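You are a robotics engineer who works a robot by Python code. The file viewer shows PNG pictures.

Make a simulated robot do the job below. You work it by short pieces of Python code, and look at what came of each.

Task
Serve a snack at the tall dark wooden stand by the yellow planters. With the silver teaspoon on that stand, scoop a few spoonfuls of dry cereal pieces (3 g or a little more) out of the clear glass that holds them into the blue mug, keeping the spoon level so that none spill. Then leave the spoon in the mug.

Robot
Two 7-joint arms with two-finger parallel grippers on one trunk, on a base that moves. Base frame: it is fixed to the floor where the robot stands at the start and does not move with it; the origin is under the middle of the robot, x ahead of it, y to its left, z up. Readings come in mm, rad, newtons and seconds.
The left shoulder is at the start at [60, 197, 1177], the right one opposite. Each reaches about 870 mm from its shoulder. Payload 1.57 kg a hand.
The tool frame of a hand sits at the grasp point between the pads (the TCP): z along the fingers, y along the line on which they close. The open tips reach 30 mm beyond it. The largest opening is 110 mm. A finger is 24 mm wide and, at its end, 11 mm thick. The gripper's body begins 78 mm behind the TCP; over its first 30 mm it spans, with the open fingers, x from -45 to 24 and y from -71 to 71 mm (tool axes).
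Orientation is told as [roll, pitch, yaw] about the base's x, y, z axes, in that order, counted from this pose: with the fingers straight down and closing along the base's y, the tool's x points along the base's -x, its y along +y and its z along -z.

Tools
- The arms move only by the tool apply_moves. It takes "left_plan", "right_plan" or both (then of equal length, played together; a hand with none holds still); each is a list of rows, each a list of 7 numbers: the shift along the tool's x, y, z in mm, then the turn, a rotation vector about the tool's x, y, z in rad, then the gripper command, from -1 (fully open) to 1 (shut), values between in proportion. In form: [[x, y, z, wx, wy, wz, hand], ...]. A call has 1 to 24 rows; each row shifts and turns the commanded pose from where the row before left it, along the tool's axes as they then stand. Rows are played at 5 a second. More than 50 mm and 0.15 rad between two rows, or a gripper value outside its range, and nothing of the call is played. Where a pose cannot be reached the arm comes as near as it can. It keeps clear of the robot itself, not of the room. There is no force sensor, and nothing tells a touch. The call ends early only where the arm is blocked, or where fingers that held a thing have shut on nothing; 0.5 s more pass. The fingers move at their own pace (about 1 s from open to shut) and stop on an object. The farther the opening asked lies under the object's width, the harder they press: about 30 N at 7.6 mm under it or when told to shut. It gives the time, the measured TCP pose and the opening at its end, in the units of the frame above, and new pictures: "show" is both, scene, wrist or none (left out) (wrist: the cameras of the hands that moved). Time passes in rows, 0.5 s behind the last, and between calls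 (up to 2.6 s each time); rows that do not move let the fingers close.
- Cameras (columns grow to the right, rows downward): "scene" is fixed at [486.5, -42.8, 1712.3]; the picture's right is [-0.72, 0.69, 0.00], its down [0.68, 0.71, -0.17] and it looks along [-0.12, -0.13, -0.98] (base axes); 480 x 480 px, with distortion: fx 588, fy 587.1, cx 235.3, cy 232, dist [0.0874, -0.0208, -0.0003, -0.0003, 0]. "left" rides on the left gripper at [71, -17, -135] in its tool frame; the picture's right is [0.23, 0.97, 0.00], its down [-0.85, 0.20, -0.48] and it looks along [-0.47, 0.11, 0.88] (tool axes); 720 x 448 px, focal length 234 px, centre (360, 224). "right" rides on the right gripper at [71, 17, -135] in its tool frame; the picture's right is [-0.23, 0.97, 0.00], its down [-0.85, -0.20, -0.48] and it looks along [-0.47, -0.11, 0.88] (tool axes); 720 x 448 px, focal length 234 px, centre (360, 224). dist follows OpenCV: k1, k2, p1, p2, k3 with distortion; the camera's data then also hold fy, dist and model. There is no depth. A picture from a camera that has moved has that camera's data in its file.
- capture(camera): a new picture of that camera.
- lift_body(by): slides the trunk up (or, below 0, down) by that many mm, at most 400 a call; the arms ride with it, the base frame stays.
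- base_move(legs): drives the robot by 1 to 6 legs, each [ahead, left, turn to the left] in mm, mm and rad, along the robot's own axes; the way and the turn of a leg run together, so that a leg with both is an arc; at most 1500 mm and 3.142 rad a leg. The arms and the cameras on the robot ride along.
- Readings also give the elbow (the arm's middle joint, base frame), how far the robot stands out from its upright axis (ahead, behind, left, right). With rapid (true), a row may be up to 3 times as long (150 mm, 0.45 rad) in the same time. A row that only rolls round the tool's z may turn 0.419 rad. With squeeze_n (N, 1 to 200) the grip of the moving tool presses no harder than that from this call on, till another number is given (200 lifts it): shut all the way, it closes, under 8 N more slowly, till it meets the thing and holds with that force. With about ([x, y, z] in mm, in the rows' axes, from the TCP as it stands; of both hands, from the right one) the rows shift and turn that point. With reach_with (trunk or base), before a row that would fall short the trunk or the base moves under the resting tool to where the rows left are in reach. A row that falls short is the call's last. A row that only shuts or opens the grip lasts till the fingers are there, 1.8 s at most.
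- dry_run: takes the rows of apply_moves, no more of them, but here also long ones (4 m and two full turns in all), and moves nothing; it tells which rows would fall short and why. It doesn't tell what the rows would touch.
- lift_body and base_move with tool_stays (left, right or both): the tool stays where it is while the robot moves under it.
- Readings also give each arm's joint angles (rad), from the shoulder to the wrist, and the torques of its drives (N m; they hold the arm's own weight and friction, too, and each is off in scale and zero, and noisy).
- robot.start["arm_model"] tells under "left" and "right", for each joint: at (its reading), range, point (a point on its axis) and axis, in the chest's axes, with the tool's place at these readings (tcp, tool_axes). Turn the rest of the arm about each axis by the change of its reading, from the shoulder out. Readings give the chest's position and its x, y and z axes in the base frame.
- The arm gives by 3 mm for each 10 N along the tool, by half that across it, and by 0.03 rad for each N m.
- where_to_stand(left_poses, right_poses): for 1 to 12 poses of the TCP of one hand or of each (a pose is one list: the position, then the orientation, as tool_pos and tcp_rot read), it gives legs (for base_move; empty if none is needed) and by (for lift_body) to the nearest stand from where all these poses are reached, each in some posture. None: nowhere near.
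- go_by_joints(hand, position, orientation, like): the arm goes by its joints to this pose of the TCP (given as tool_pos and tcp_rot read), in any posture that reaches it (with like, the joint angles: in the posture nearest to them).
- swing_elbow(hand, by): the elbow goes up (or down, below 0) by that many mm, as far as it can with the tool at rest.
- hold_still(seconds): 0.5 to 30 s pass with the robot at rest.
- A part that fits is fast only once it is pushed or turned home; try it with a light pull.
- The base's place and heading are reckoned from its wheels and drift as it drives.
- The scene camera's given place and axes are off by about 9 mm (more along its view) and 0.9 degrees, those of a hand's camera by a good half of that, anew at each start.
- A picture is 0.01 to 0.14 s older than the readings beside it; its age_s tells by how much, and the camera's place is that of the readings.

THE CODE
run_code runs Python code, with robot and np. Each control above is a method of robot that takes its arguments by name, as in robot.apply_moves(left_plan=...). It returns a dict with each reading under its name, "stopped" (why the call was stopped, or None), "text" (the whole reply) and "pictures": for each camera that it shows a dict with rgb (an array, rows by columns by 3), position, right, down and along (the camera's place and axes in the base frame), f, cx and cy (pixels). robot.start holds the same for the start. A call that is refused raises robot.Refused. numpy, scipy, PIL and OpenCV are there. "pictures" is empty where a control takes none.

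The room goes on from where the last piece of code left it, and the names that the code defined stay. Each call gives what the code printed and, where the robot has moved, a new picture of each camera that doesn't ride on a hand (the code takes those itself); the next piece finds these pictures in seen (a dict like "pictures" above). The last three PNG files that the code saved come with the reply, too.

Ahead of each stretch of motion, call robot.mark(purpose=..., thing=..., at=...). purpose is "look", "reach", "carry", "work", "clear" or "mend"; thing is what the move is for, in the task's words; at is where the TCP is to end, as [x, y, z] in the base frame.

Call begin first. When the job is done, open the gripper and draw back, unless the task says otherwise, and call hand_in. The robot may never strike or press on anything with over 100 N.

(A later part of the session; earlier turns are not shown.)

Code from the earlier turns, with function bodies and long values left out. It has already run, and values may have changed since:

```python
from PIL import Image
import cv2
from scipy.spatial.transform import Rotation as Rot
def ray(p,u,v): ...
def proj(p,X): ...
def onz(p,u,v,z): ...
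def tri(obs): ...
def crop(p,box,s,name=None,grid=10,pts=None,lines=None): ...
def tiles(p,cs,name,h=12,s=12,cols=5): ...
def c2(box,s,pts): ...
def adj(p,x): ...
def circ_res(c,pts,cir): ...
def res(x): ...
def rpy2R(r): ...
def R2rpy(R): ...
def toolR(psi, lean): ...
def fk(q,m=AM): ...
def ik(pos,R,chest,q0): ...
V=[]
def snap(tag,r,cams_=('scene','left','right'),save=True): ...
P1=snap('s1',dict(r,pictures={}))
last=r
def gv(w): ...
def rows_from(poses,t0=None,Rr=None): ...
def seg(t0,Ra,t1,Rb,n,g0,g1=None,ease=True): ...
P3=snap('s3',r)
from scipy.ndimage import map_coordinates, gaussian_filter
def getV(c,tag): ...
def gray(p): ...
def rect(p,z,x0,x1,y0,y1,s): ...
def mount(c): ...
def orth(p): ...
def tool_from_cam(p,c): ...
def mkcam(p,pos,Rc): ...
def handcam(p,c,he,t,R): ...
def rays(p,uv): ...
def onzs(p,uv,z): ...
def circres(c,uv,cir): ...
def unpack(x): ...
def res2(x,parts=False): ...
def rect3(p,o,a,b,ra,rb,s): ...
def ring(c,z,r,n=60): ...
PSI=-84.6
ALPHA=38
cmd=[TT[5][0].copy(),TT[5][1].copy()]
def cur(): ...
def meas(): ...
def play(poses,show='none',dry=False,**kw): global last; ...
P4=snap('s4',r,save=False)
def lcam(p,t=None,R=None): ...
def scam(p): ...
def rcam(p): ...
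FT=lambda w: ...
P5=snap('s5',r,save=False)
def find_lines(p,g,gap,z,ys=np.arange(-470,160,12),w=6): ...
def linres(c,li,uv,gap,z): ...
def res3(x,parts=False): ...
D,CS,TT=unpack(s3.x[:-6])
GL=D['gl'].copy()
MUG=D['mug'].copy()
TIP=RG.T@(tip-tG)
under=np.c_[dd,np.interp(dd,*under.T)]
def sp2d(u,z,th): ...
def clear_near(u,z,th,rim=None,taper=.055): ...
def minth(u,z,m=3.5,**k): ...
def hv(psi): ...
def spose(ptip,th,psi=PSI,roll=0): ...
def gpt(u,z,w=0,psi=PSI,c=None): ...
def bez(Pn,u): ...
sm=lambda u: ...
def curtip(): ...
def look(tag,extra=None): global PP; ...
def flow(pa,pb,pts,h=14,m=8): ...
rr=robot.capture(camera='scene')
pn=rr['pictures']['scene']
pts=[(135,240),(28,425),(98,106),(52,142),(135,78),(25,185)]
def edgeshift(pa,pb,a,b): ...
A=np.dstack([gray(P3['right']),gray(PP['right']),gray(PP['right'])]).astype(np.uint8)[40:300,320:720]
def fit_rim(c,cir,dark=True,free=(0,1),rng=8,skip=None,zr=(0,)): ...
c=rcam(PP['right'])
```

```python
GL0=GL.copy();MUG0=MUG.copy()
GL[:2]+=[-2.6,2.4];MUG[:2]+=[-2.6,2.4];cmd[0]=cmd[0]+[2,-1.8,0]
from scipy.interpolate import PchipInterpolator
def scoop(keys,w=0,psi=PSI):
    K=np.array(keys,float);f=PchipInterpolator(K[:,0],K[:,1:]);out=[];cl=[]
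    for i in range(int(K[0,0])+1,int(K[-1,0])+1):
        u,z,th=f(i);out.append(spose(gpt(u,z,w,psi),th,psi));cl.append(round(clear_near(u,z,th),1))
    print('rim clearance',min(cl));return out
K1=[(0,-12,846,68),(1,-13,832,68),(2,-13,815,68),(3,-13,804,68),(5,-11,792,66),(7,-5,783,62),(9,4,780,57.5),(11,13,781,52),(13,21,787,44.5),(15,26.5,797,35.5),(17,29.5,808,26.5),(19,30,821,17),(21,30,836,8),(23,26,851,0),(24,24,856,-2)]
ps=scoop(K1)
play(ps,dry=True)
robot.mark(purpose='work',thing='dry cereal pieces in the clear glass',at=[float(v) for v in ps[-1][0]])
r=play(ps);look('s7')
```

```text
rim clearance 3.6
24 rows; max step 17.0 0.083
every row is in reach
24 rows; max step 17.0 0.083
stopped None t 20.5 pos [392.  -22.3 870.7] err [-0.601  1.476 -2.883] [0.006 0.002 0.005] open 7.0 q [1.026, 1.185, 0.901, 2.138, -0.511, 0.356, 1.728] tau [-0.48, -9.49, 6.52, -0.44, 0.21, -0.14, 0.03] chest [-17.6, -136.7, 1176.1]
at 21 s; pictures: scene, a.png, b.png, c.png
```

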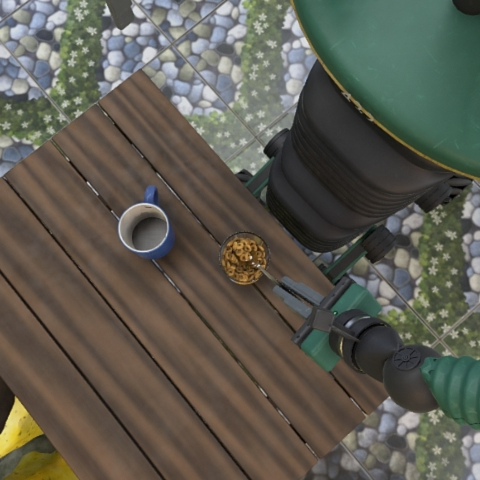

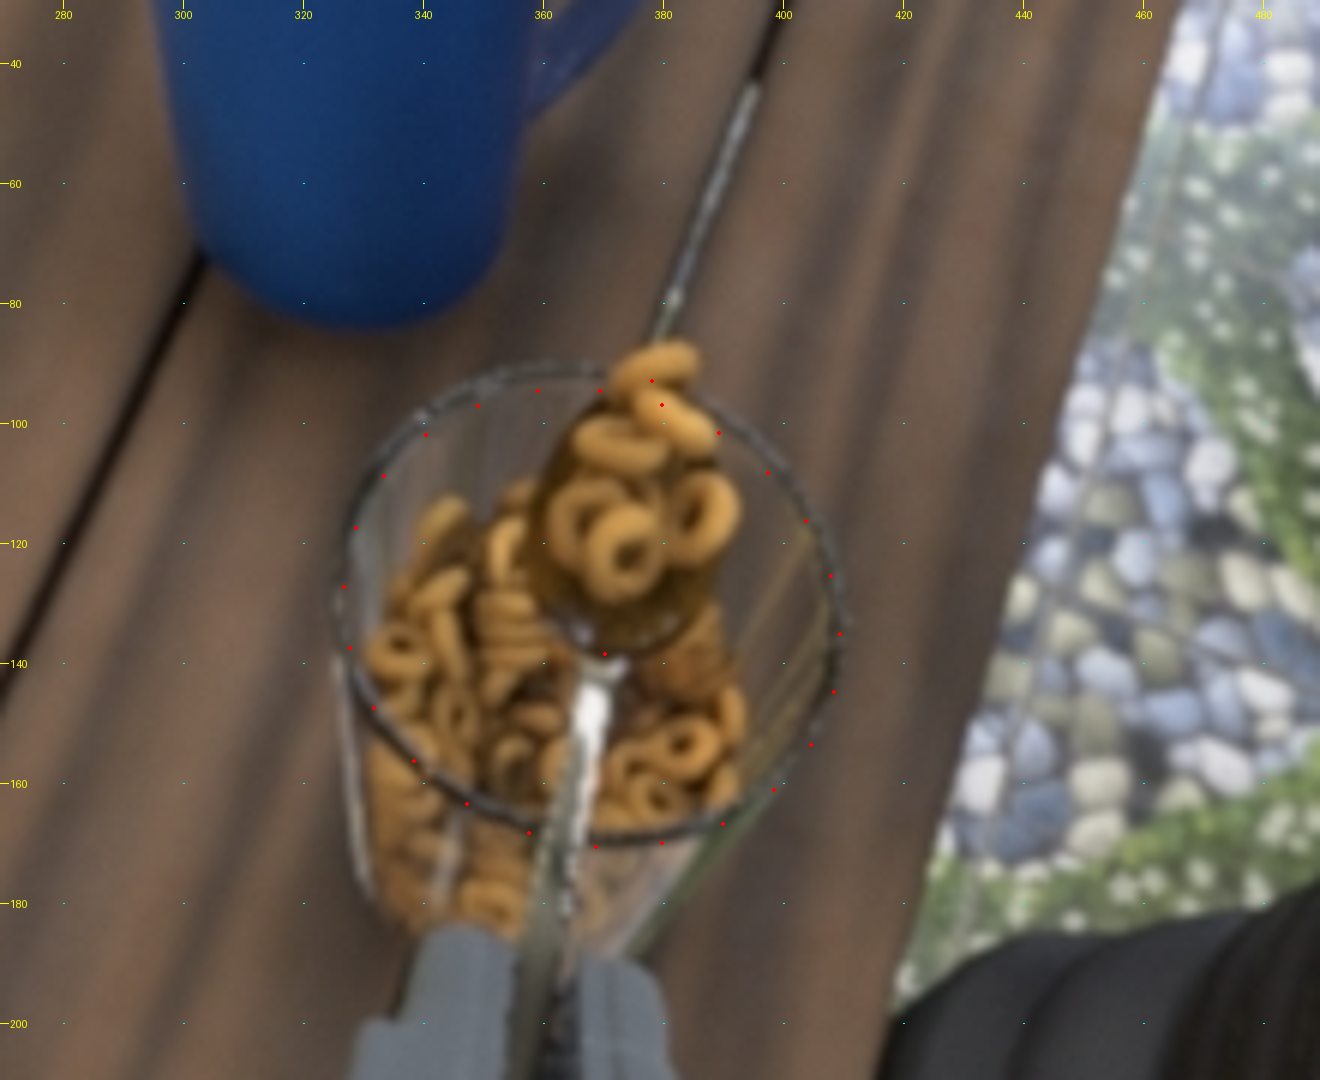

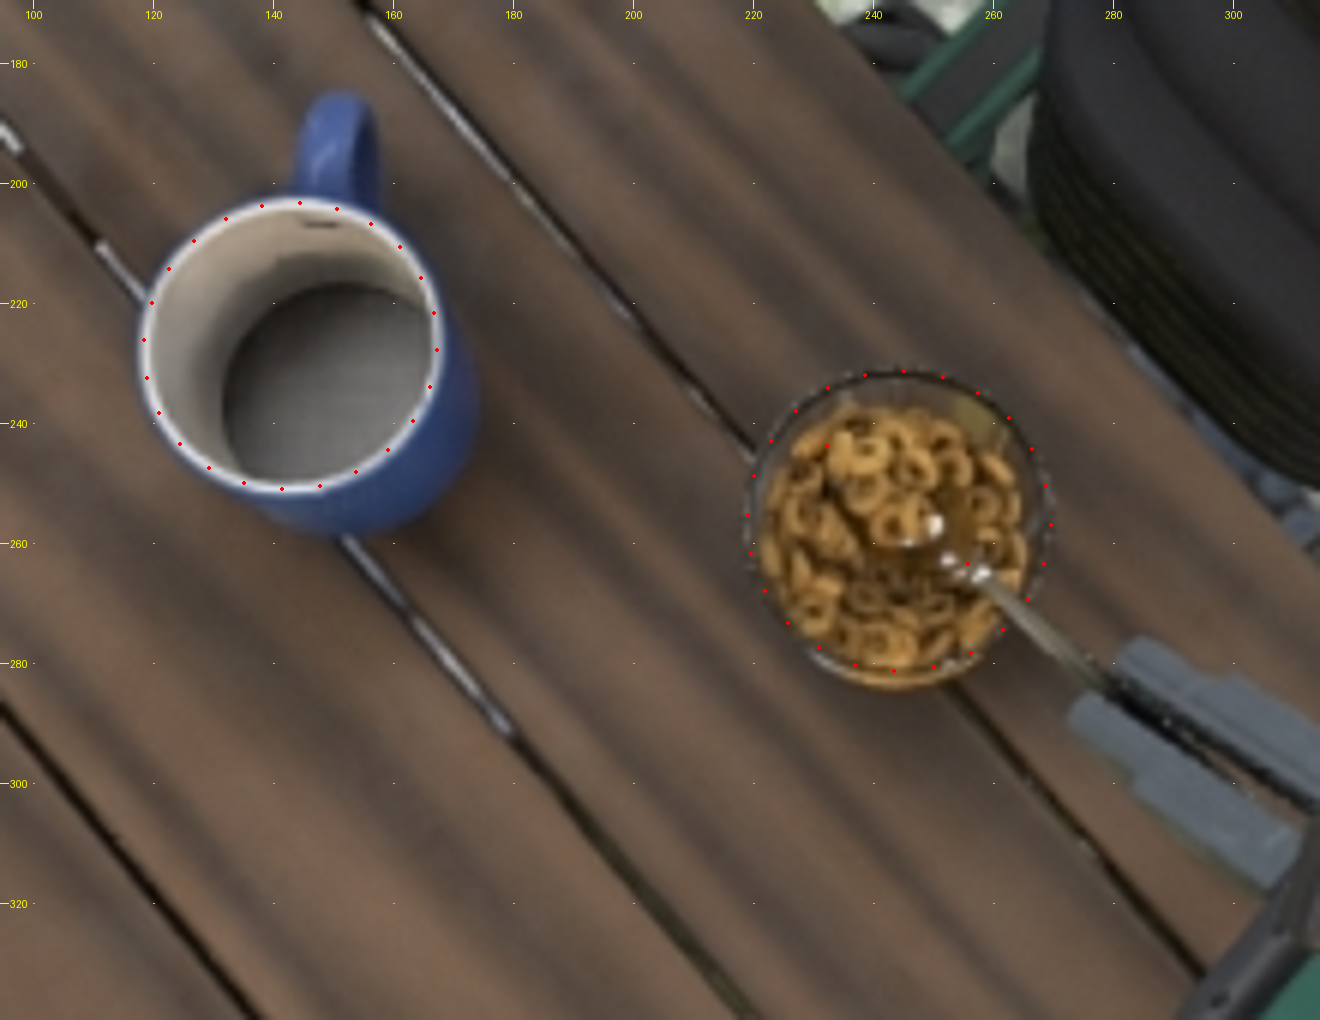

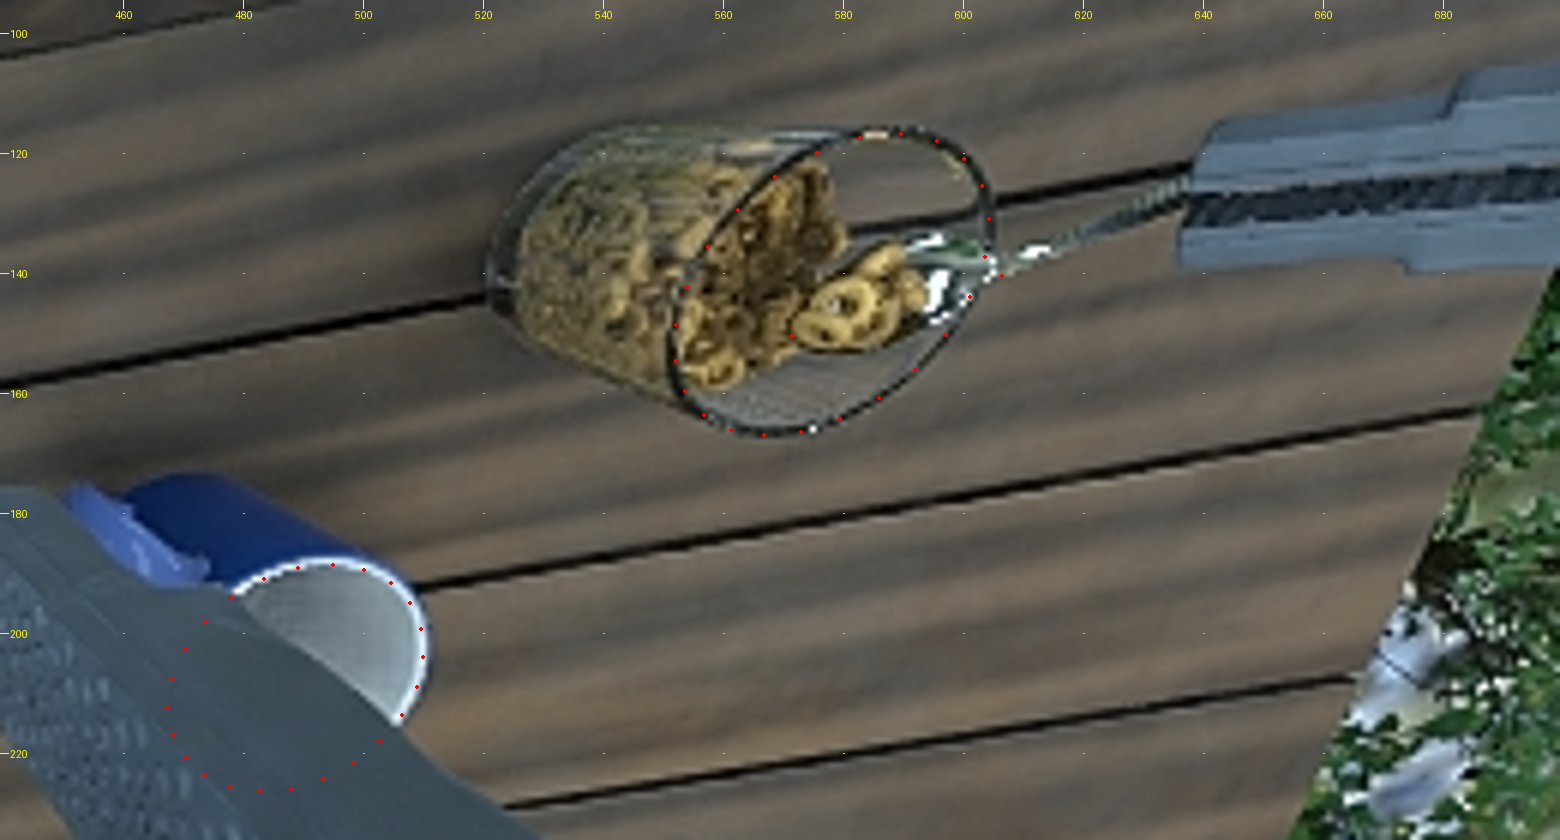

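```python
def resync():
    t,R=meas();tc,Rc=tool_from_cam(PP['left'],'left')
    print('sync',t-cmd[0],tc-cmd[0])
    cmd[0]=0.15*cmd[0]+0.425*t+0.425*tc
    cmd[1]=Rot.from_matrix([cmd[1],R,Rc]).mean([.3,.35,.35]).as_matrix()
resync()
print(fit_rim(lcam(PP['left']),GL,zr=range(-4,5)))
def carry(n=15,th0=-2,th1=-5):
    p0=curtip();p1=gpt(20,860,c=MUG);out=[]
    for i in range(1,n+1):
        u=i/n;ue=sm(u)
        p=p0+(p1-p0)*ue;p[2]+=13*np.sin(np.pi*u)**1.2 if u<1 else 0
        out.append(spose(p,th0+(th1-th0)*sm(min(1,u*2.5))+3*sm(max(0,u*4-3))))
    return out
def dump(keys,psi=PSI):
    K=np.array(keys,float);f=PchipInterpolator(K[:,0],K[:,1:]);out=[];cl=[]
    for i in range(int(K[0,0])+1,int(K[-1,0])+1):
        u,z,th=f(i);out.append(spose(gpt(u,z,0,psi,MUG),th,psi));cl.append(round(clear_near(u,z,th,MUG,0.02),1))
    print('mug rim clearance',min(cl));return out
KD=[(0,20,860,-2),(2,20,850,6),(4,18,837,19),(6,14,826,33),(8,10,817,47),(10,6,813,60),(12,4,813,67)]
pc=carry();pd=dump(KD)
play(pc[2::3]+pd,dry=True)
robot.mark(purpose='carry',thing='spoonful of cereal to the blue mug',at=[float(v) for v in pc[-1][0]])
r=play(pc);look('s8')
```

```text
sync [-0.601  1.476 -2.883] [-1.888  0.675 -1.992]
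[0.77 0.6  2.2  1.  ]
mug rim clearance 6.4
17 rows; max step 46.9 0.123
every row is in reach
15 rows; max step 15.8 0.02
stopped None t 23.8 pos [ 477.  -157.4  879.5] err [2.11  0.355 1.917] [ 0.002  0.002 -0.003] open 7.0 q [0.539, 1.215, 0.887, 1.817, -0.365, 0.33, 1.89] tau [-0.44, -11.27, 7.21, -1.94, 0.2, -0.34, 0.02] chest [-18.3, -136.7, 1175.4]
at 24 s; pictures: scene, a.png, b.png, c.png
```

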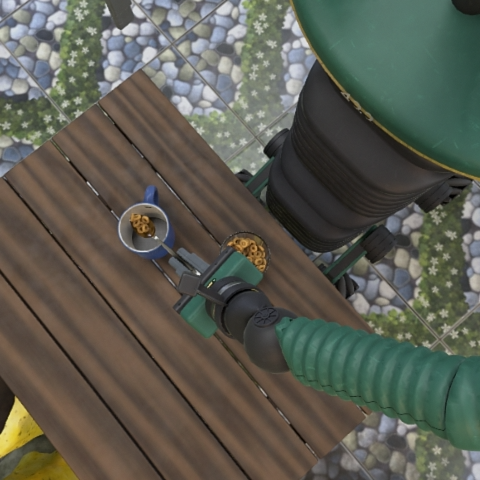

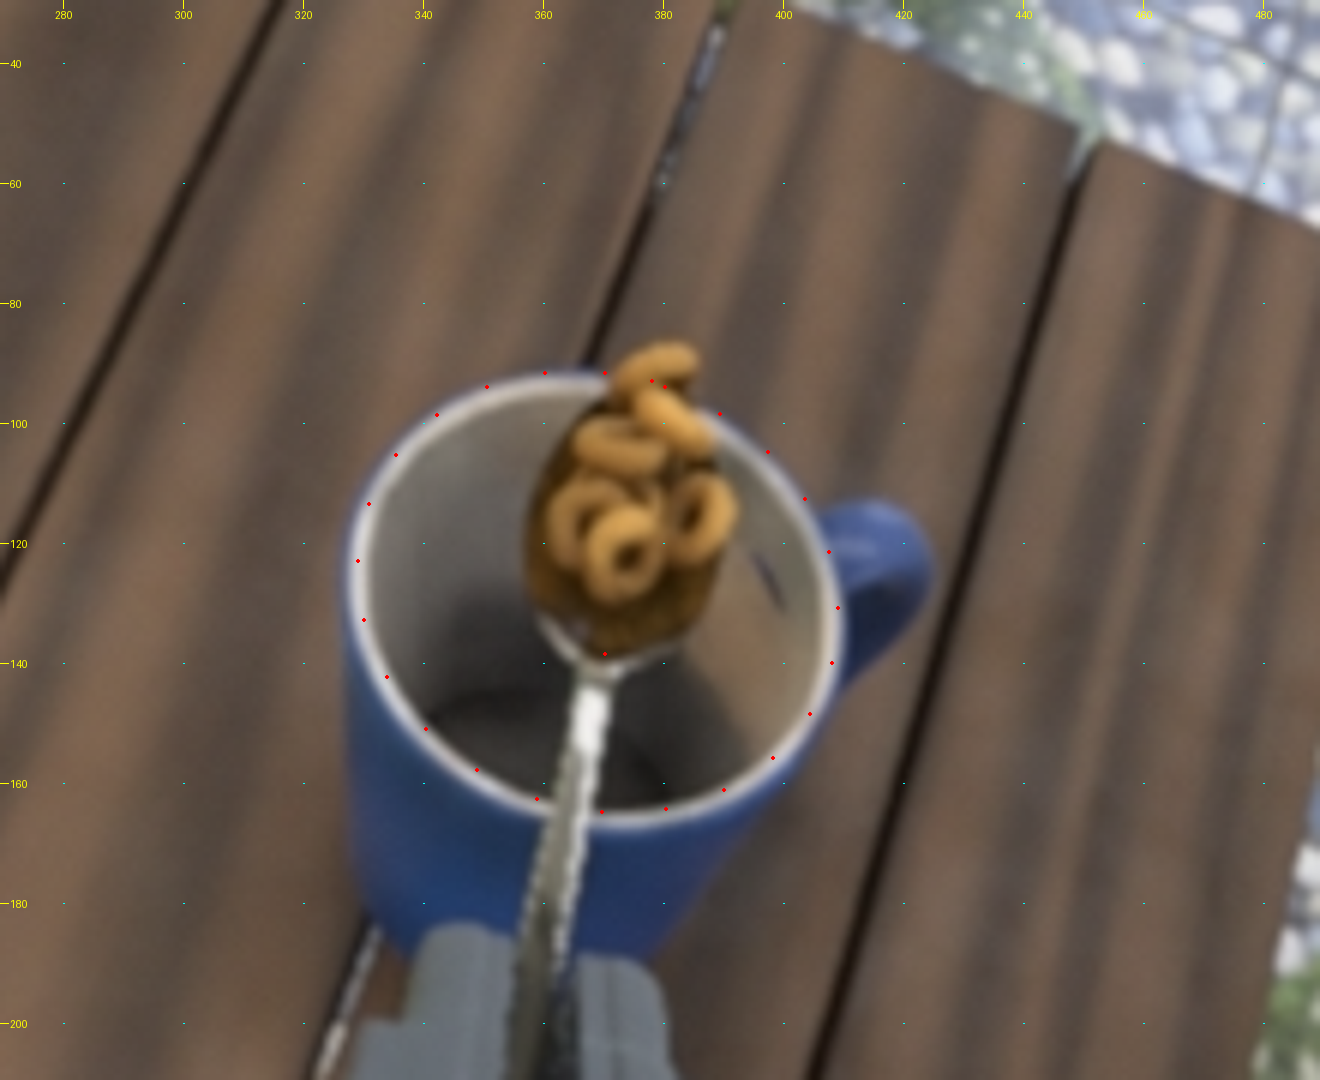

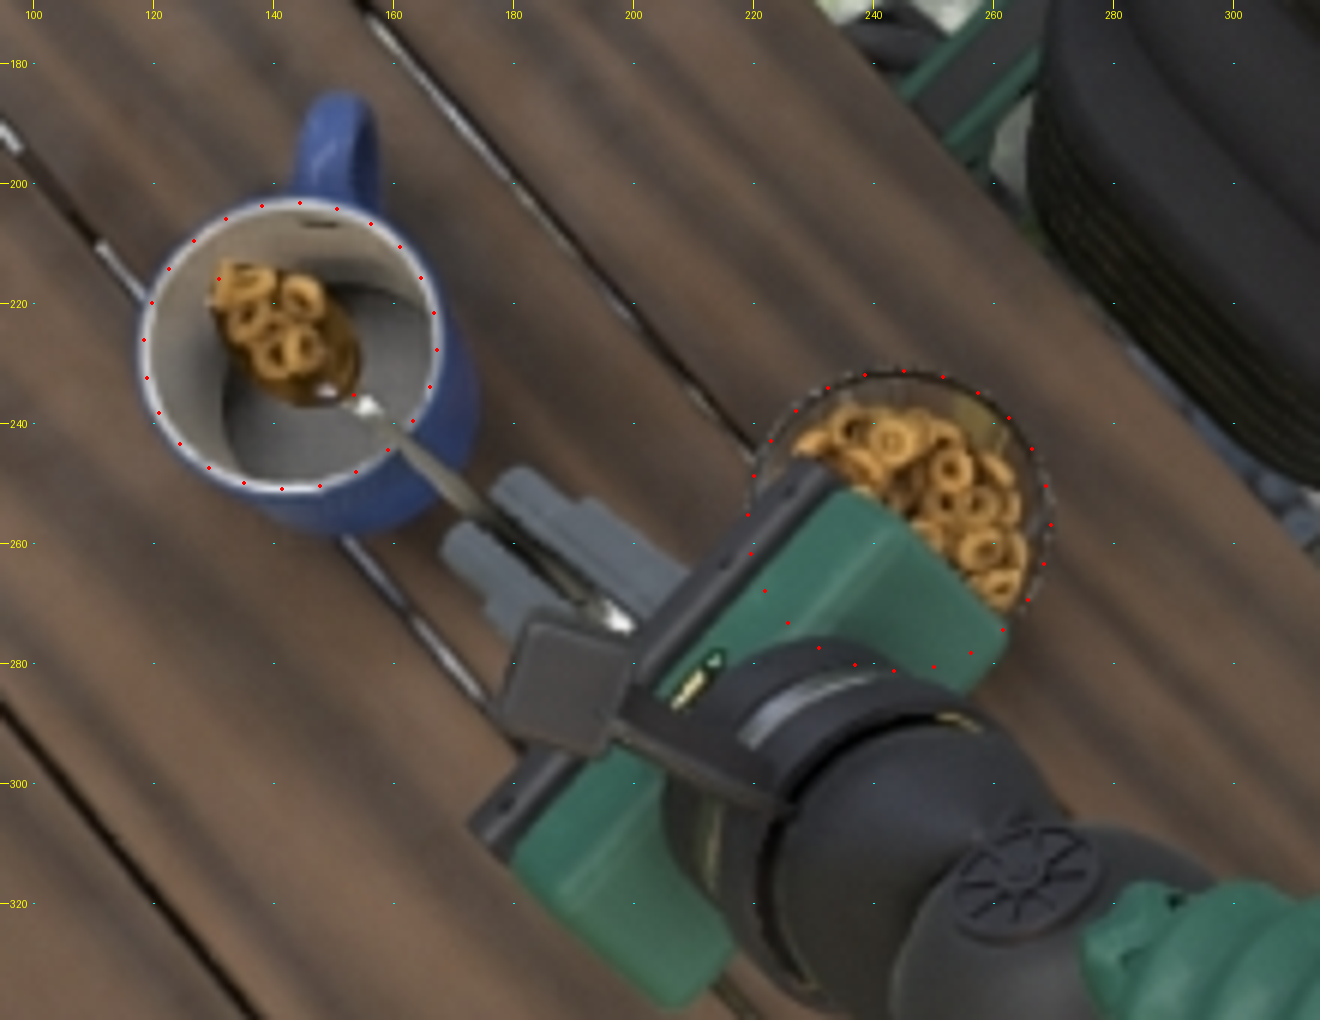

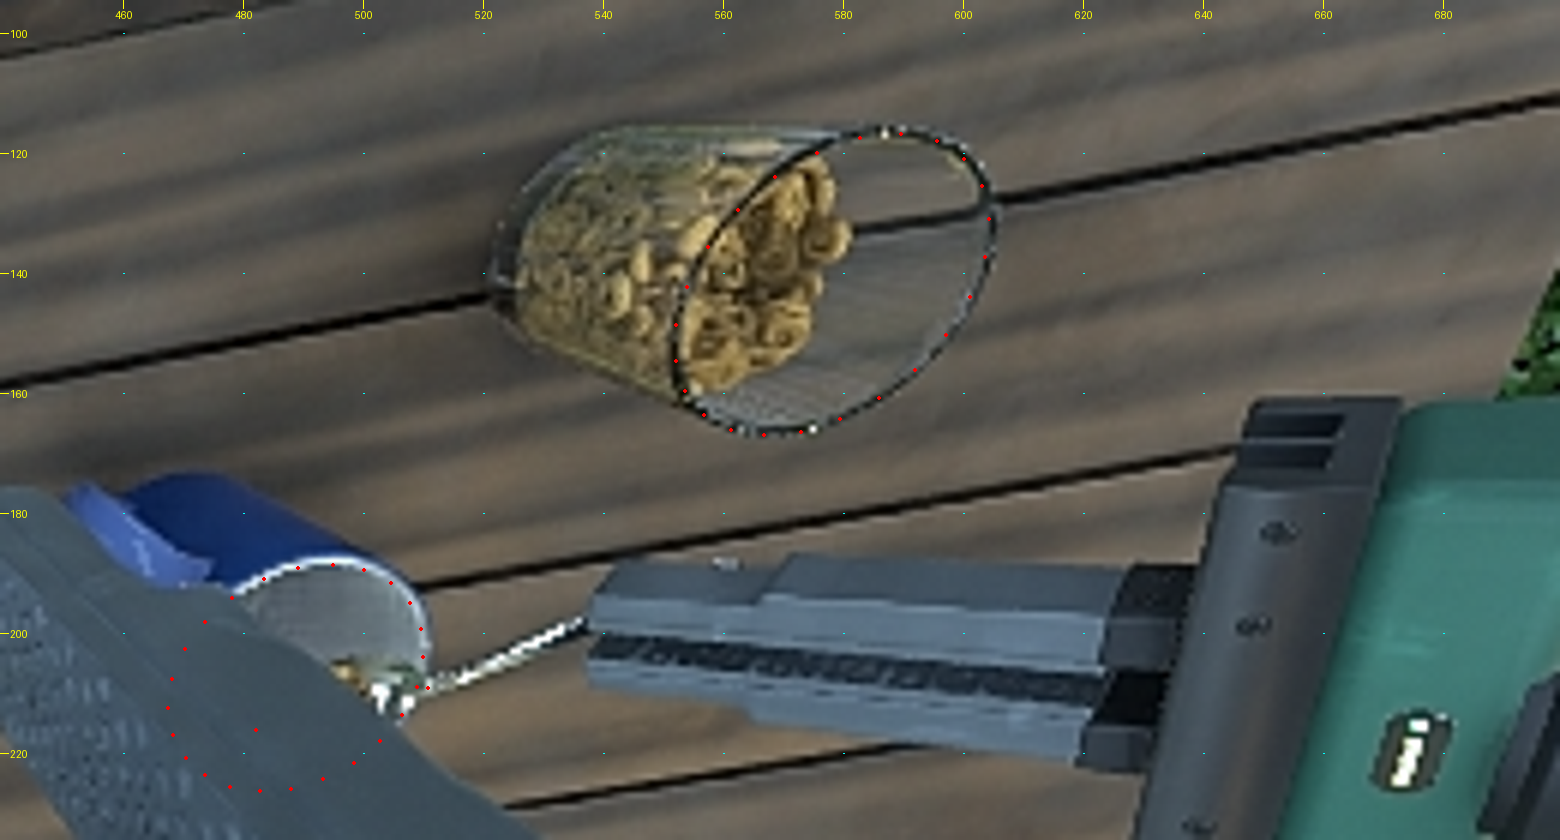

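```python
resync()
KD=[(0,20,861,-2),(2,18,849,6),(4,16,836,18),(6,13,825,32),(8,10,816,46),(10,7,812,58),(12,5,812,64)]
pd=dump(KD)
robot.mark(purpose='work',thing='tip the cereal into the blue mug',at=[float(v) for v in pd[-1][0]])
r=play(pd);look('s9')
crop(PP['left'],(280,10,500,190),6,'a.png',grid=20)
```

```text
sync [2.11  0.355 1.917] [ 0.809 -0.172  1.891]
mug rim clearance 6.4
12 rows; max step 10.9 0.125
stopped None t 27.6 pos [ 480.7 -227.5  924.6] err [-0.744 -0.412 -0.155] [ 0.    -0.001  0.004] open 7.0 q [-0.459, 1.295, 0.679, 0.829, -0.918, 1.597, 2.69] tau [0.45, -15.14, 3.27, -4.63, -0.2, 0.47, 0.07] chest [-16.8, -139.3, 1176.5]
at 28 s; pictures: scene, b.png, c.png, a.png
```

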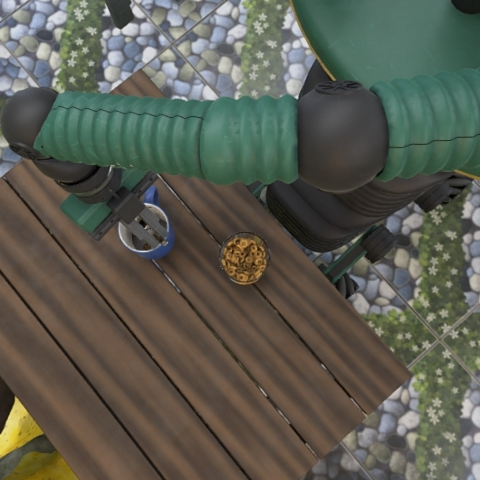

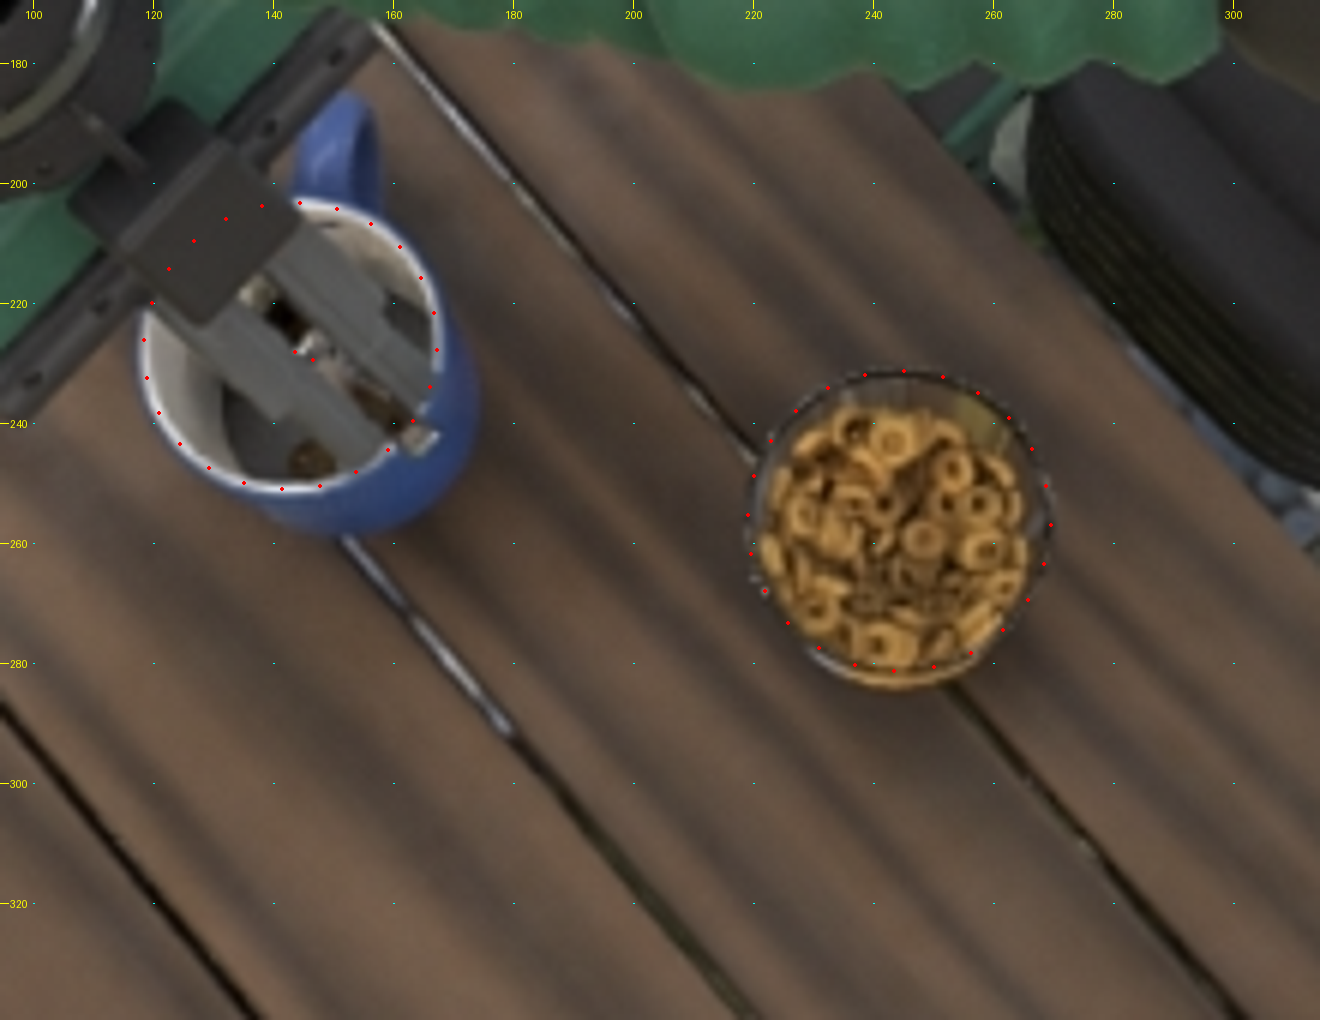

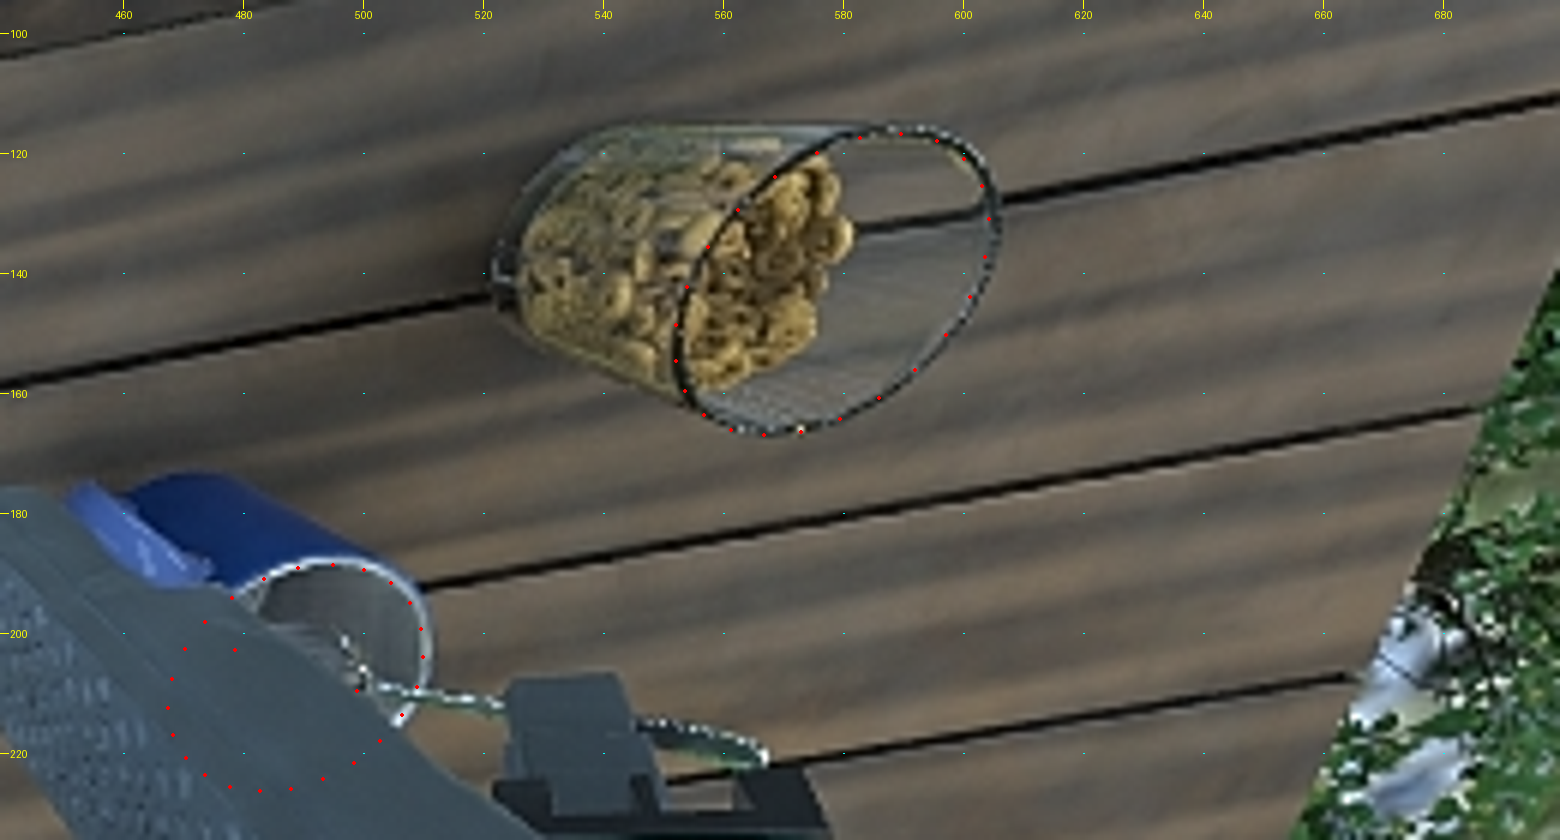

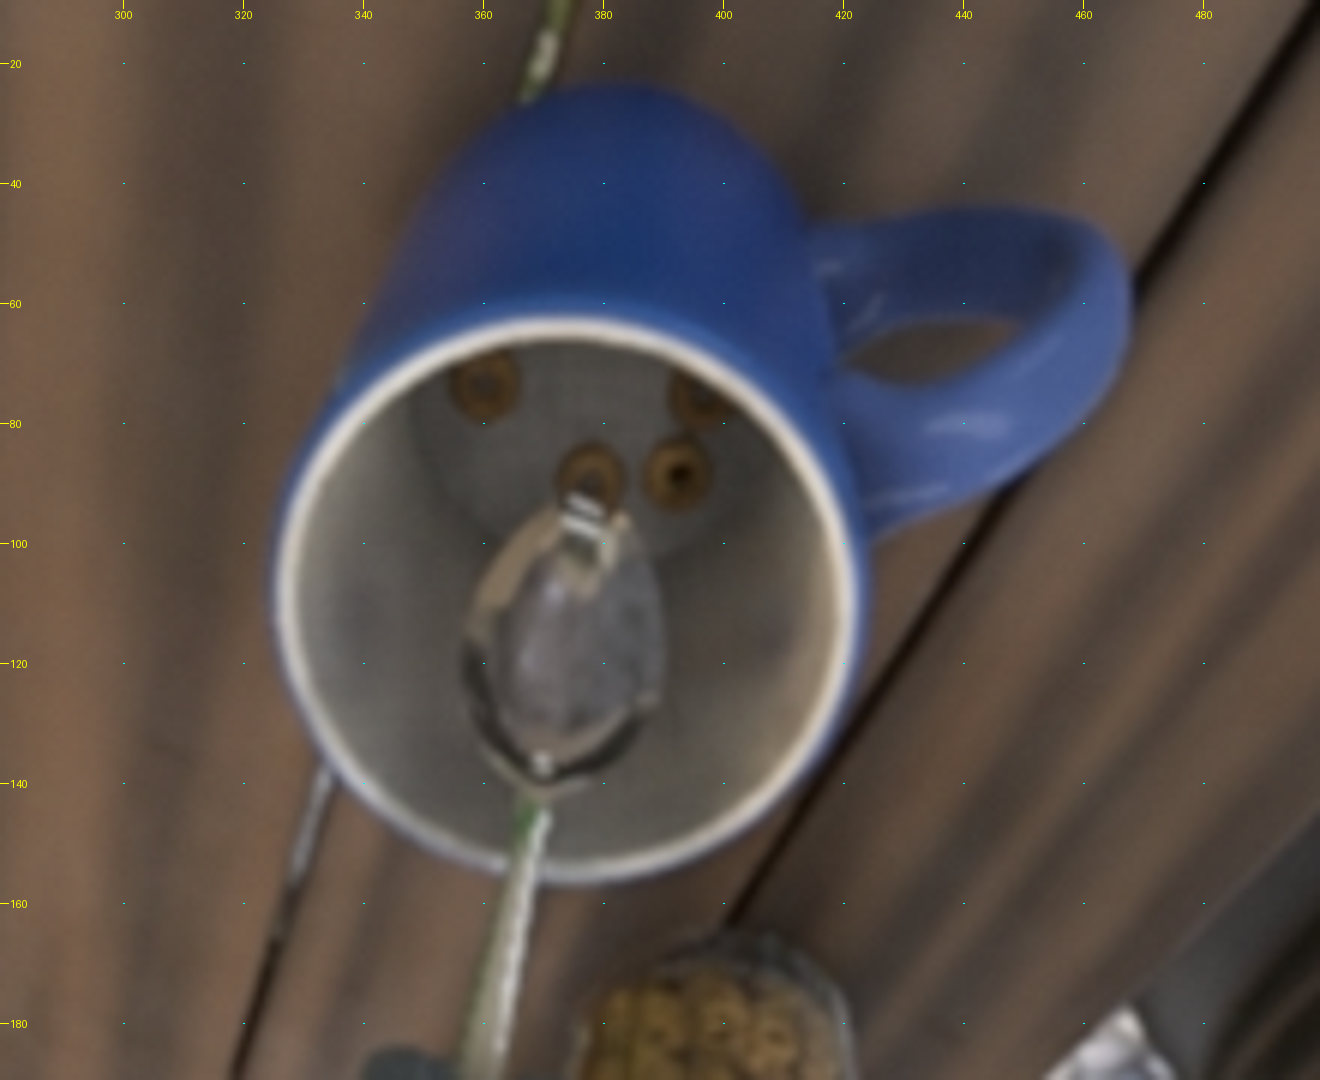

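```python
def back(w=0,n=11,psi=PSI,th0=64,zend=815):
    p0=curtip();p1=gpt(-12,zend,w,psi);out=[]
    ctrl=[p0,p0+[0,0,55],p0+[0,0,70],p1+[0,0,66],p1+[0,0,50],p1]
    us=np.linspace(0,1,200);Q=np.array([bez(ctrl,u) for u in us]);L=np.r_[0,np.cumsum(np.linalg.norm(np.diff(Q,axis=0),axis=1))]
    for i in range(1,n+1):
        u=i/n;ue=0.4*u+0.6*sm(u);p=np.array([np.interp(ue*L[-1],L,Q[:,k]) for k in range(3)])
        out.append(spose(p,th0+(68-th0)*ue,PSI+(psi-PSI)*ue))
    return out
# 3D clearance of the spoon to both vessels along a path
Rl=toolR(PSI,ALPHA);hw=np.interp(under[:,0],[0,5,14,26,36,43,46,139],[1,7.5,12,13.7,11,3,2,5]);rimh=np.where(under[:,0]<43,under[:,0]*.06,under[:,1])
SP=np.vstack([TIP+(-under[:,:1]*hv(PSI)+h_[:,None]*np.array([0,0,1.])+s_*hw[:,None]*hv(PSI+90))@Rl for h_,s_ in((under[:,1],0),(rimh,1),(rimh,-1))])
def clear3(ps):
    t0,Ra=cur();best={'g':1e9,'m':1e9}
    for t,R,_ in ps:
        for tt,RR,_ in seg(t0,Ra,t,R,4,1,ease=False):
            W=tt+SP@RR.T
            for k,c,tp in(('g',GL,.055),('m',MUG,.02)):
                zz=np.minimum(W[:,2],c[2]);best[k]=min(best[k],round(float(np.hypot(np.linalg.norm(W[:,:2]-c[:2],axis=1)-(c[3]-(c[2]-zz)*tp),W[:,2]-zz).min()-1.3),1))
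        t0,Ra=t,R
    return best
resync()
pb=back();print(clear3(pb));print(np.array([t+R@TIP for t,R,_ in pb]).round())
def mkK(zb,m=4.2):
    base=[(0,-12,815),(1,-12,804),(3,-10,zb+12),(5,-4,zb+3),(7,4,zb),(9,13,zb+1),(11,21,zb+7),(13,26.5,zb+17),(15,29.5,zb+17+(836-zb-17)*.29),(17,30,zb+17+(836-zb-17)*.62),(19,30,836)]
    K=[(i,u,z,68 if i<2 else min(70,max(minth(u,z,m),66 if i==3 else 0))) for i,u,z in base]
    return K+[(21,26,852,0),(22,24,857,-2)]
K2=mkK(777);print(np.array(K2));_=scoop(K2)
```

```text
sync [-0.744 -0.412 -0.155] [ 0.175 -1.691  0.827]
{'g': 6.1, 'm': 20.1}
[[ 484. -259.  825.]
 [ 483. -256.  843.]
 [ 476. -242.  860.]
 [ 464. -220.  869.]
 [ 450. -195.  872.]
 [ 436. -169.  872.]
 [ 423. -144.  869.]
 [ 411. -122.  861.]
 [ 403. -107.  845.]
 [ 401. -103.  827.]
 [ 400. -103.  815.]]
[[  0.   -12.   815.    68.  ]
 [  1.   -12.   804.    68.  ]
 [  3.   -10.   789.    66.  ]
 [  5.    -4.   780.    63.  ]
 [  7.     4.   777.    59.5 ]
 [  9.    13.   778.    54.  ]
 [ 11.    21.   784.    47.  ]
 [ 13.    26.5  794.    38.5 ]
 [ 15.    29.5  806.18  28.5 ]
 [ 17.    30.   820.04  17.5 ]
 [ 19.    30.   836.     8.5 ]
 [ 21.    26.   852.     0.  ]
 [ 22.    24.   857.    -2.  ]]
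rim clearance 4.0
at 28 s; pictures: none, as the robot has not moved
```

```python
def do_scoop(K,w=0,psi=PSI):
    pb=back(w,psi=psi);c=clear3(pb);print(c);assert min(c.values())>3
    robot.mark(purpose='carry',thing='silver teaspoon to the clear glass',at=[float(v) for v in pb[-1][0]])
    r=play(pb);assert not r['stopped']
    t,R=meas();assert np.linalg.norm(t-cmd[0])<5
    cmd[0]=0.5*(cmd[0]+t)
    ps=scoop(K,w,psi);print(clear3(ps))
    robot.mark(purpose='work',thing='dry cereal pieces in the clear glass',at=[float(v) for v in ps[-1][0]])
    return play(ps)
r=do_scoop(K2);look('s10')
```

```text
{'g': 6.1, 'm': 20.1}
11 rows; max step 28.4 0.008
stopped None t 30.9 pos [398.2 -78.2 928.5] err [ 0.274  1.908 -1.14 ] [-0.002 -0.001 -0.002] open 7.0 q [-0.101, 0.906, 0.684, 1.763, -0.937, 1.281, 2.943] tau [0.17, -11.57, 4.08, -3.49, -0.02, 0.62, -0.01] chest [-18.1, -138.7, 1174.6]
rim clearance 4.0
{'g': 3.4, 'm': 95.5}
22 rows; max step 10.5 0.097
stopped None t 36.5 pos [392.7 -23.9 873. ] err [ 0.099 -0.124 -1.583] [-0.001  0.001 -0.003] open 7.0 q [1.101, 1.288, 0.998, 2.131, -0.785, 0.442, 1.948] tau [0.33, -8.55, 7.04, 0.07, 0.2, -0.35, -0.06] chest [-17.8, -136.6, 1175.2]
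at 37 s; pictures: scene, a.png, b.png, c.png
```

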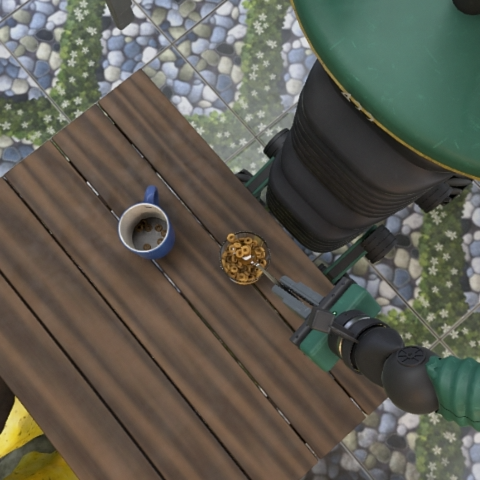

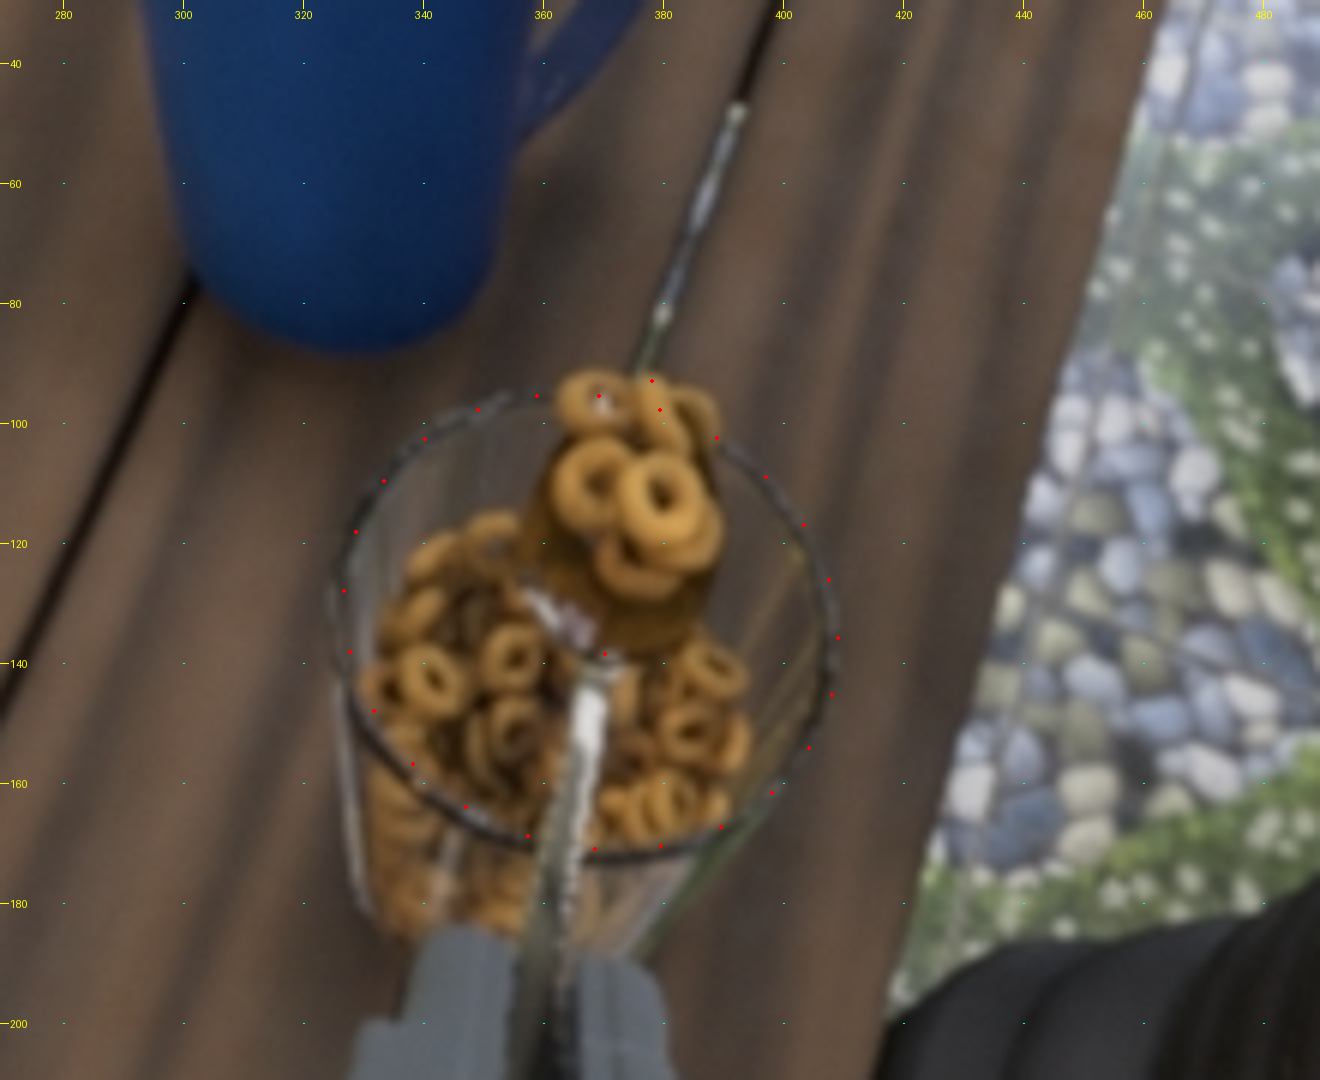

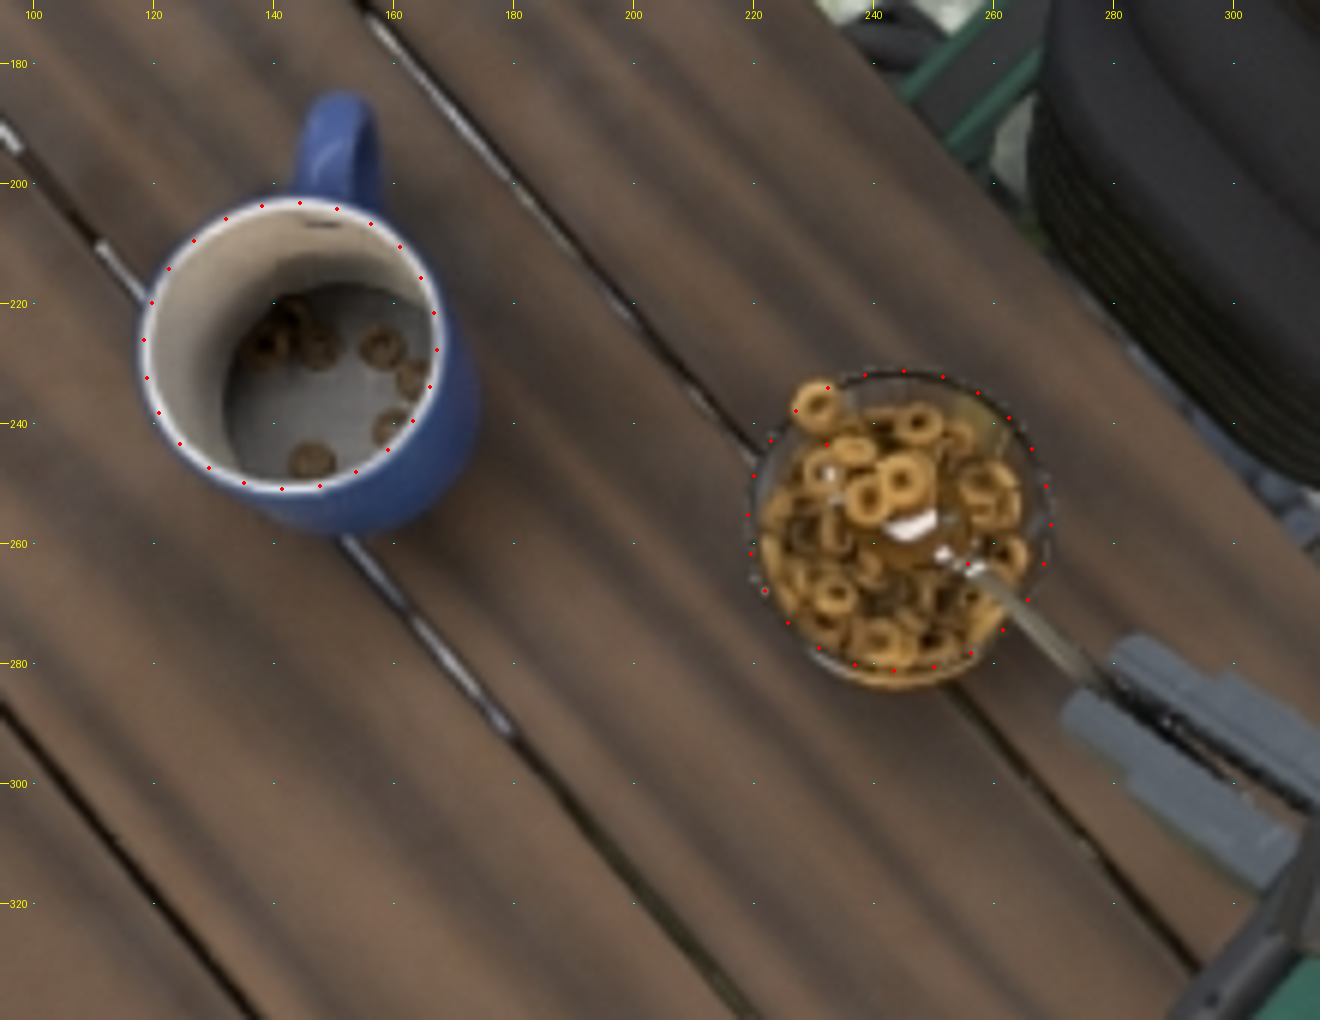

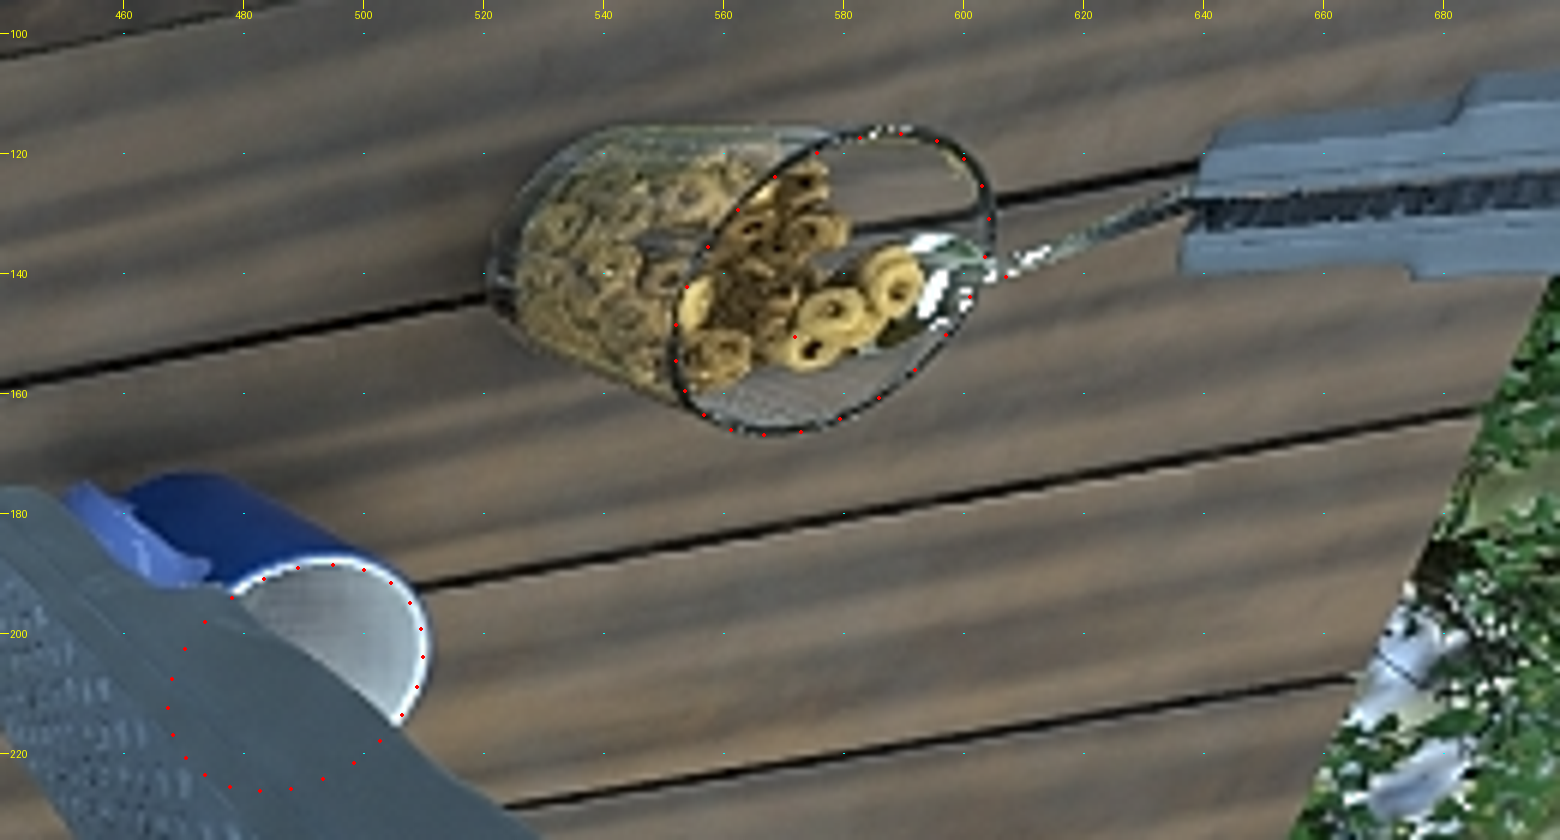

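```python
look('s10b')
im=Image.new('RGB',(1800,900))
im.paste(crop(PP['scene'],(214,224,274,284),10),(0,0));im.paste(crop(PP['right'],(540,115,600,175),10),(600,0));im.paste(crop(PP['left'],(345,80,405,150),10),(1200,0));im.save('a.png')
X,e=tri([(CS[0],230.8,236.8),(CS[6],555,144.5)]);print(X,e,np.linalg.norm(X[:2]-GL[:2]))
Y=onz(CS[0],230.8,236.8,839);print(Y,np.linalg.norm(Y[:2]-GL[:2]),proj(CS[6],Y),proj(lcam(PP['left']),Y))
print(fit_rim(scam(PP['scene']),GL,rng=3),fit_rim(rcam(PP['right']),GL,rng=3))
import os
os.remove('b.png');os.remove('c.png')
```

```text
[ 395.938 -150.579  836.319] [0.5, 0.5] 36.10121801145486
[ 396.633 -150.434  839.   ] 35.85530766354316 [[556.079 145.516]] [[384.564  99.676]]
[ 0.42  0.6  -0.4   0.  ] [ 1.6 -0.4 -0.2  0. ]
at 37 s; pictures: a.png
```

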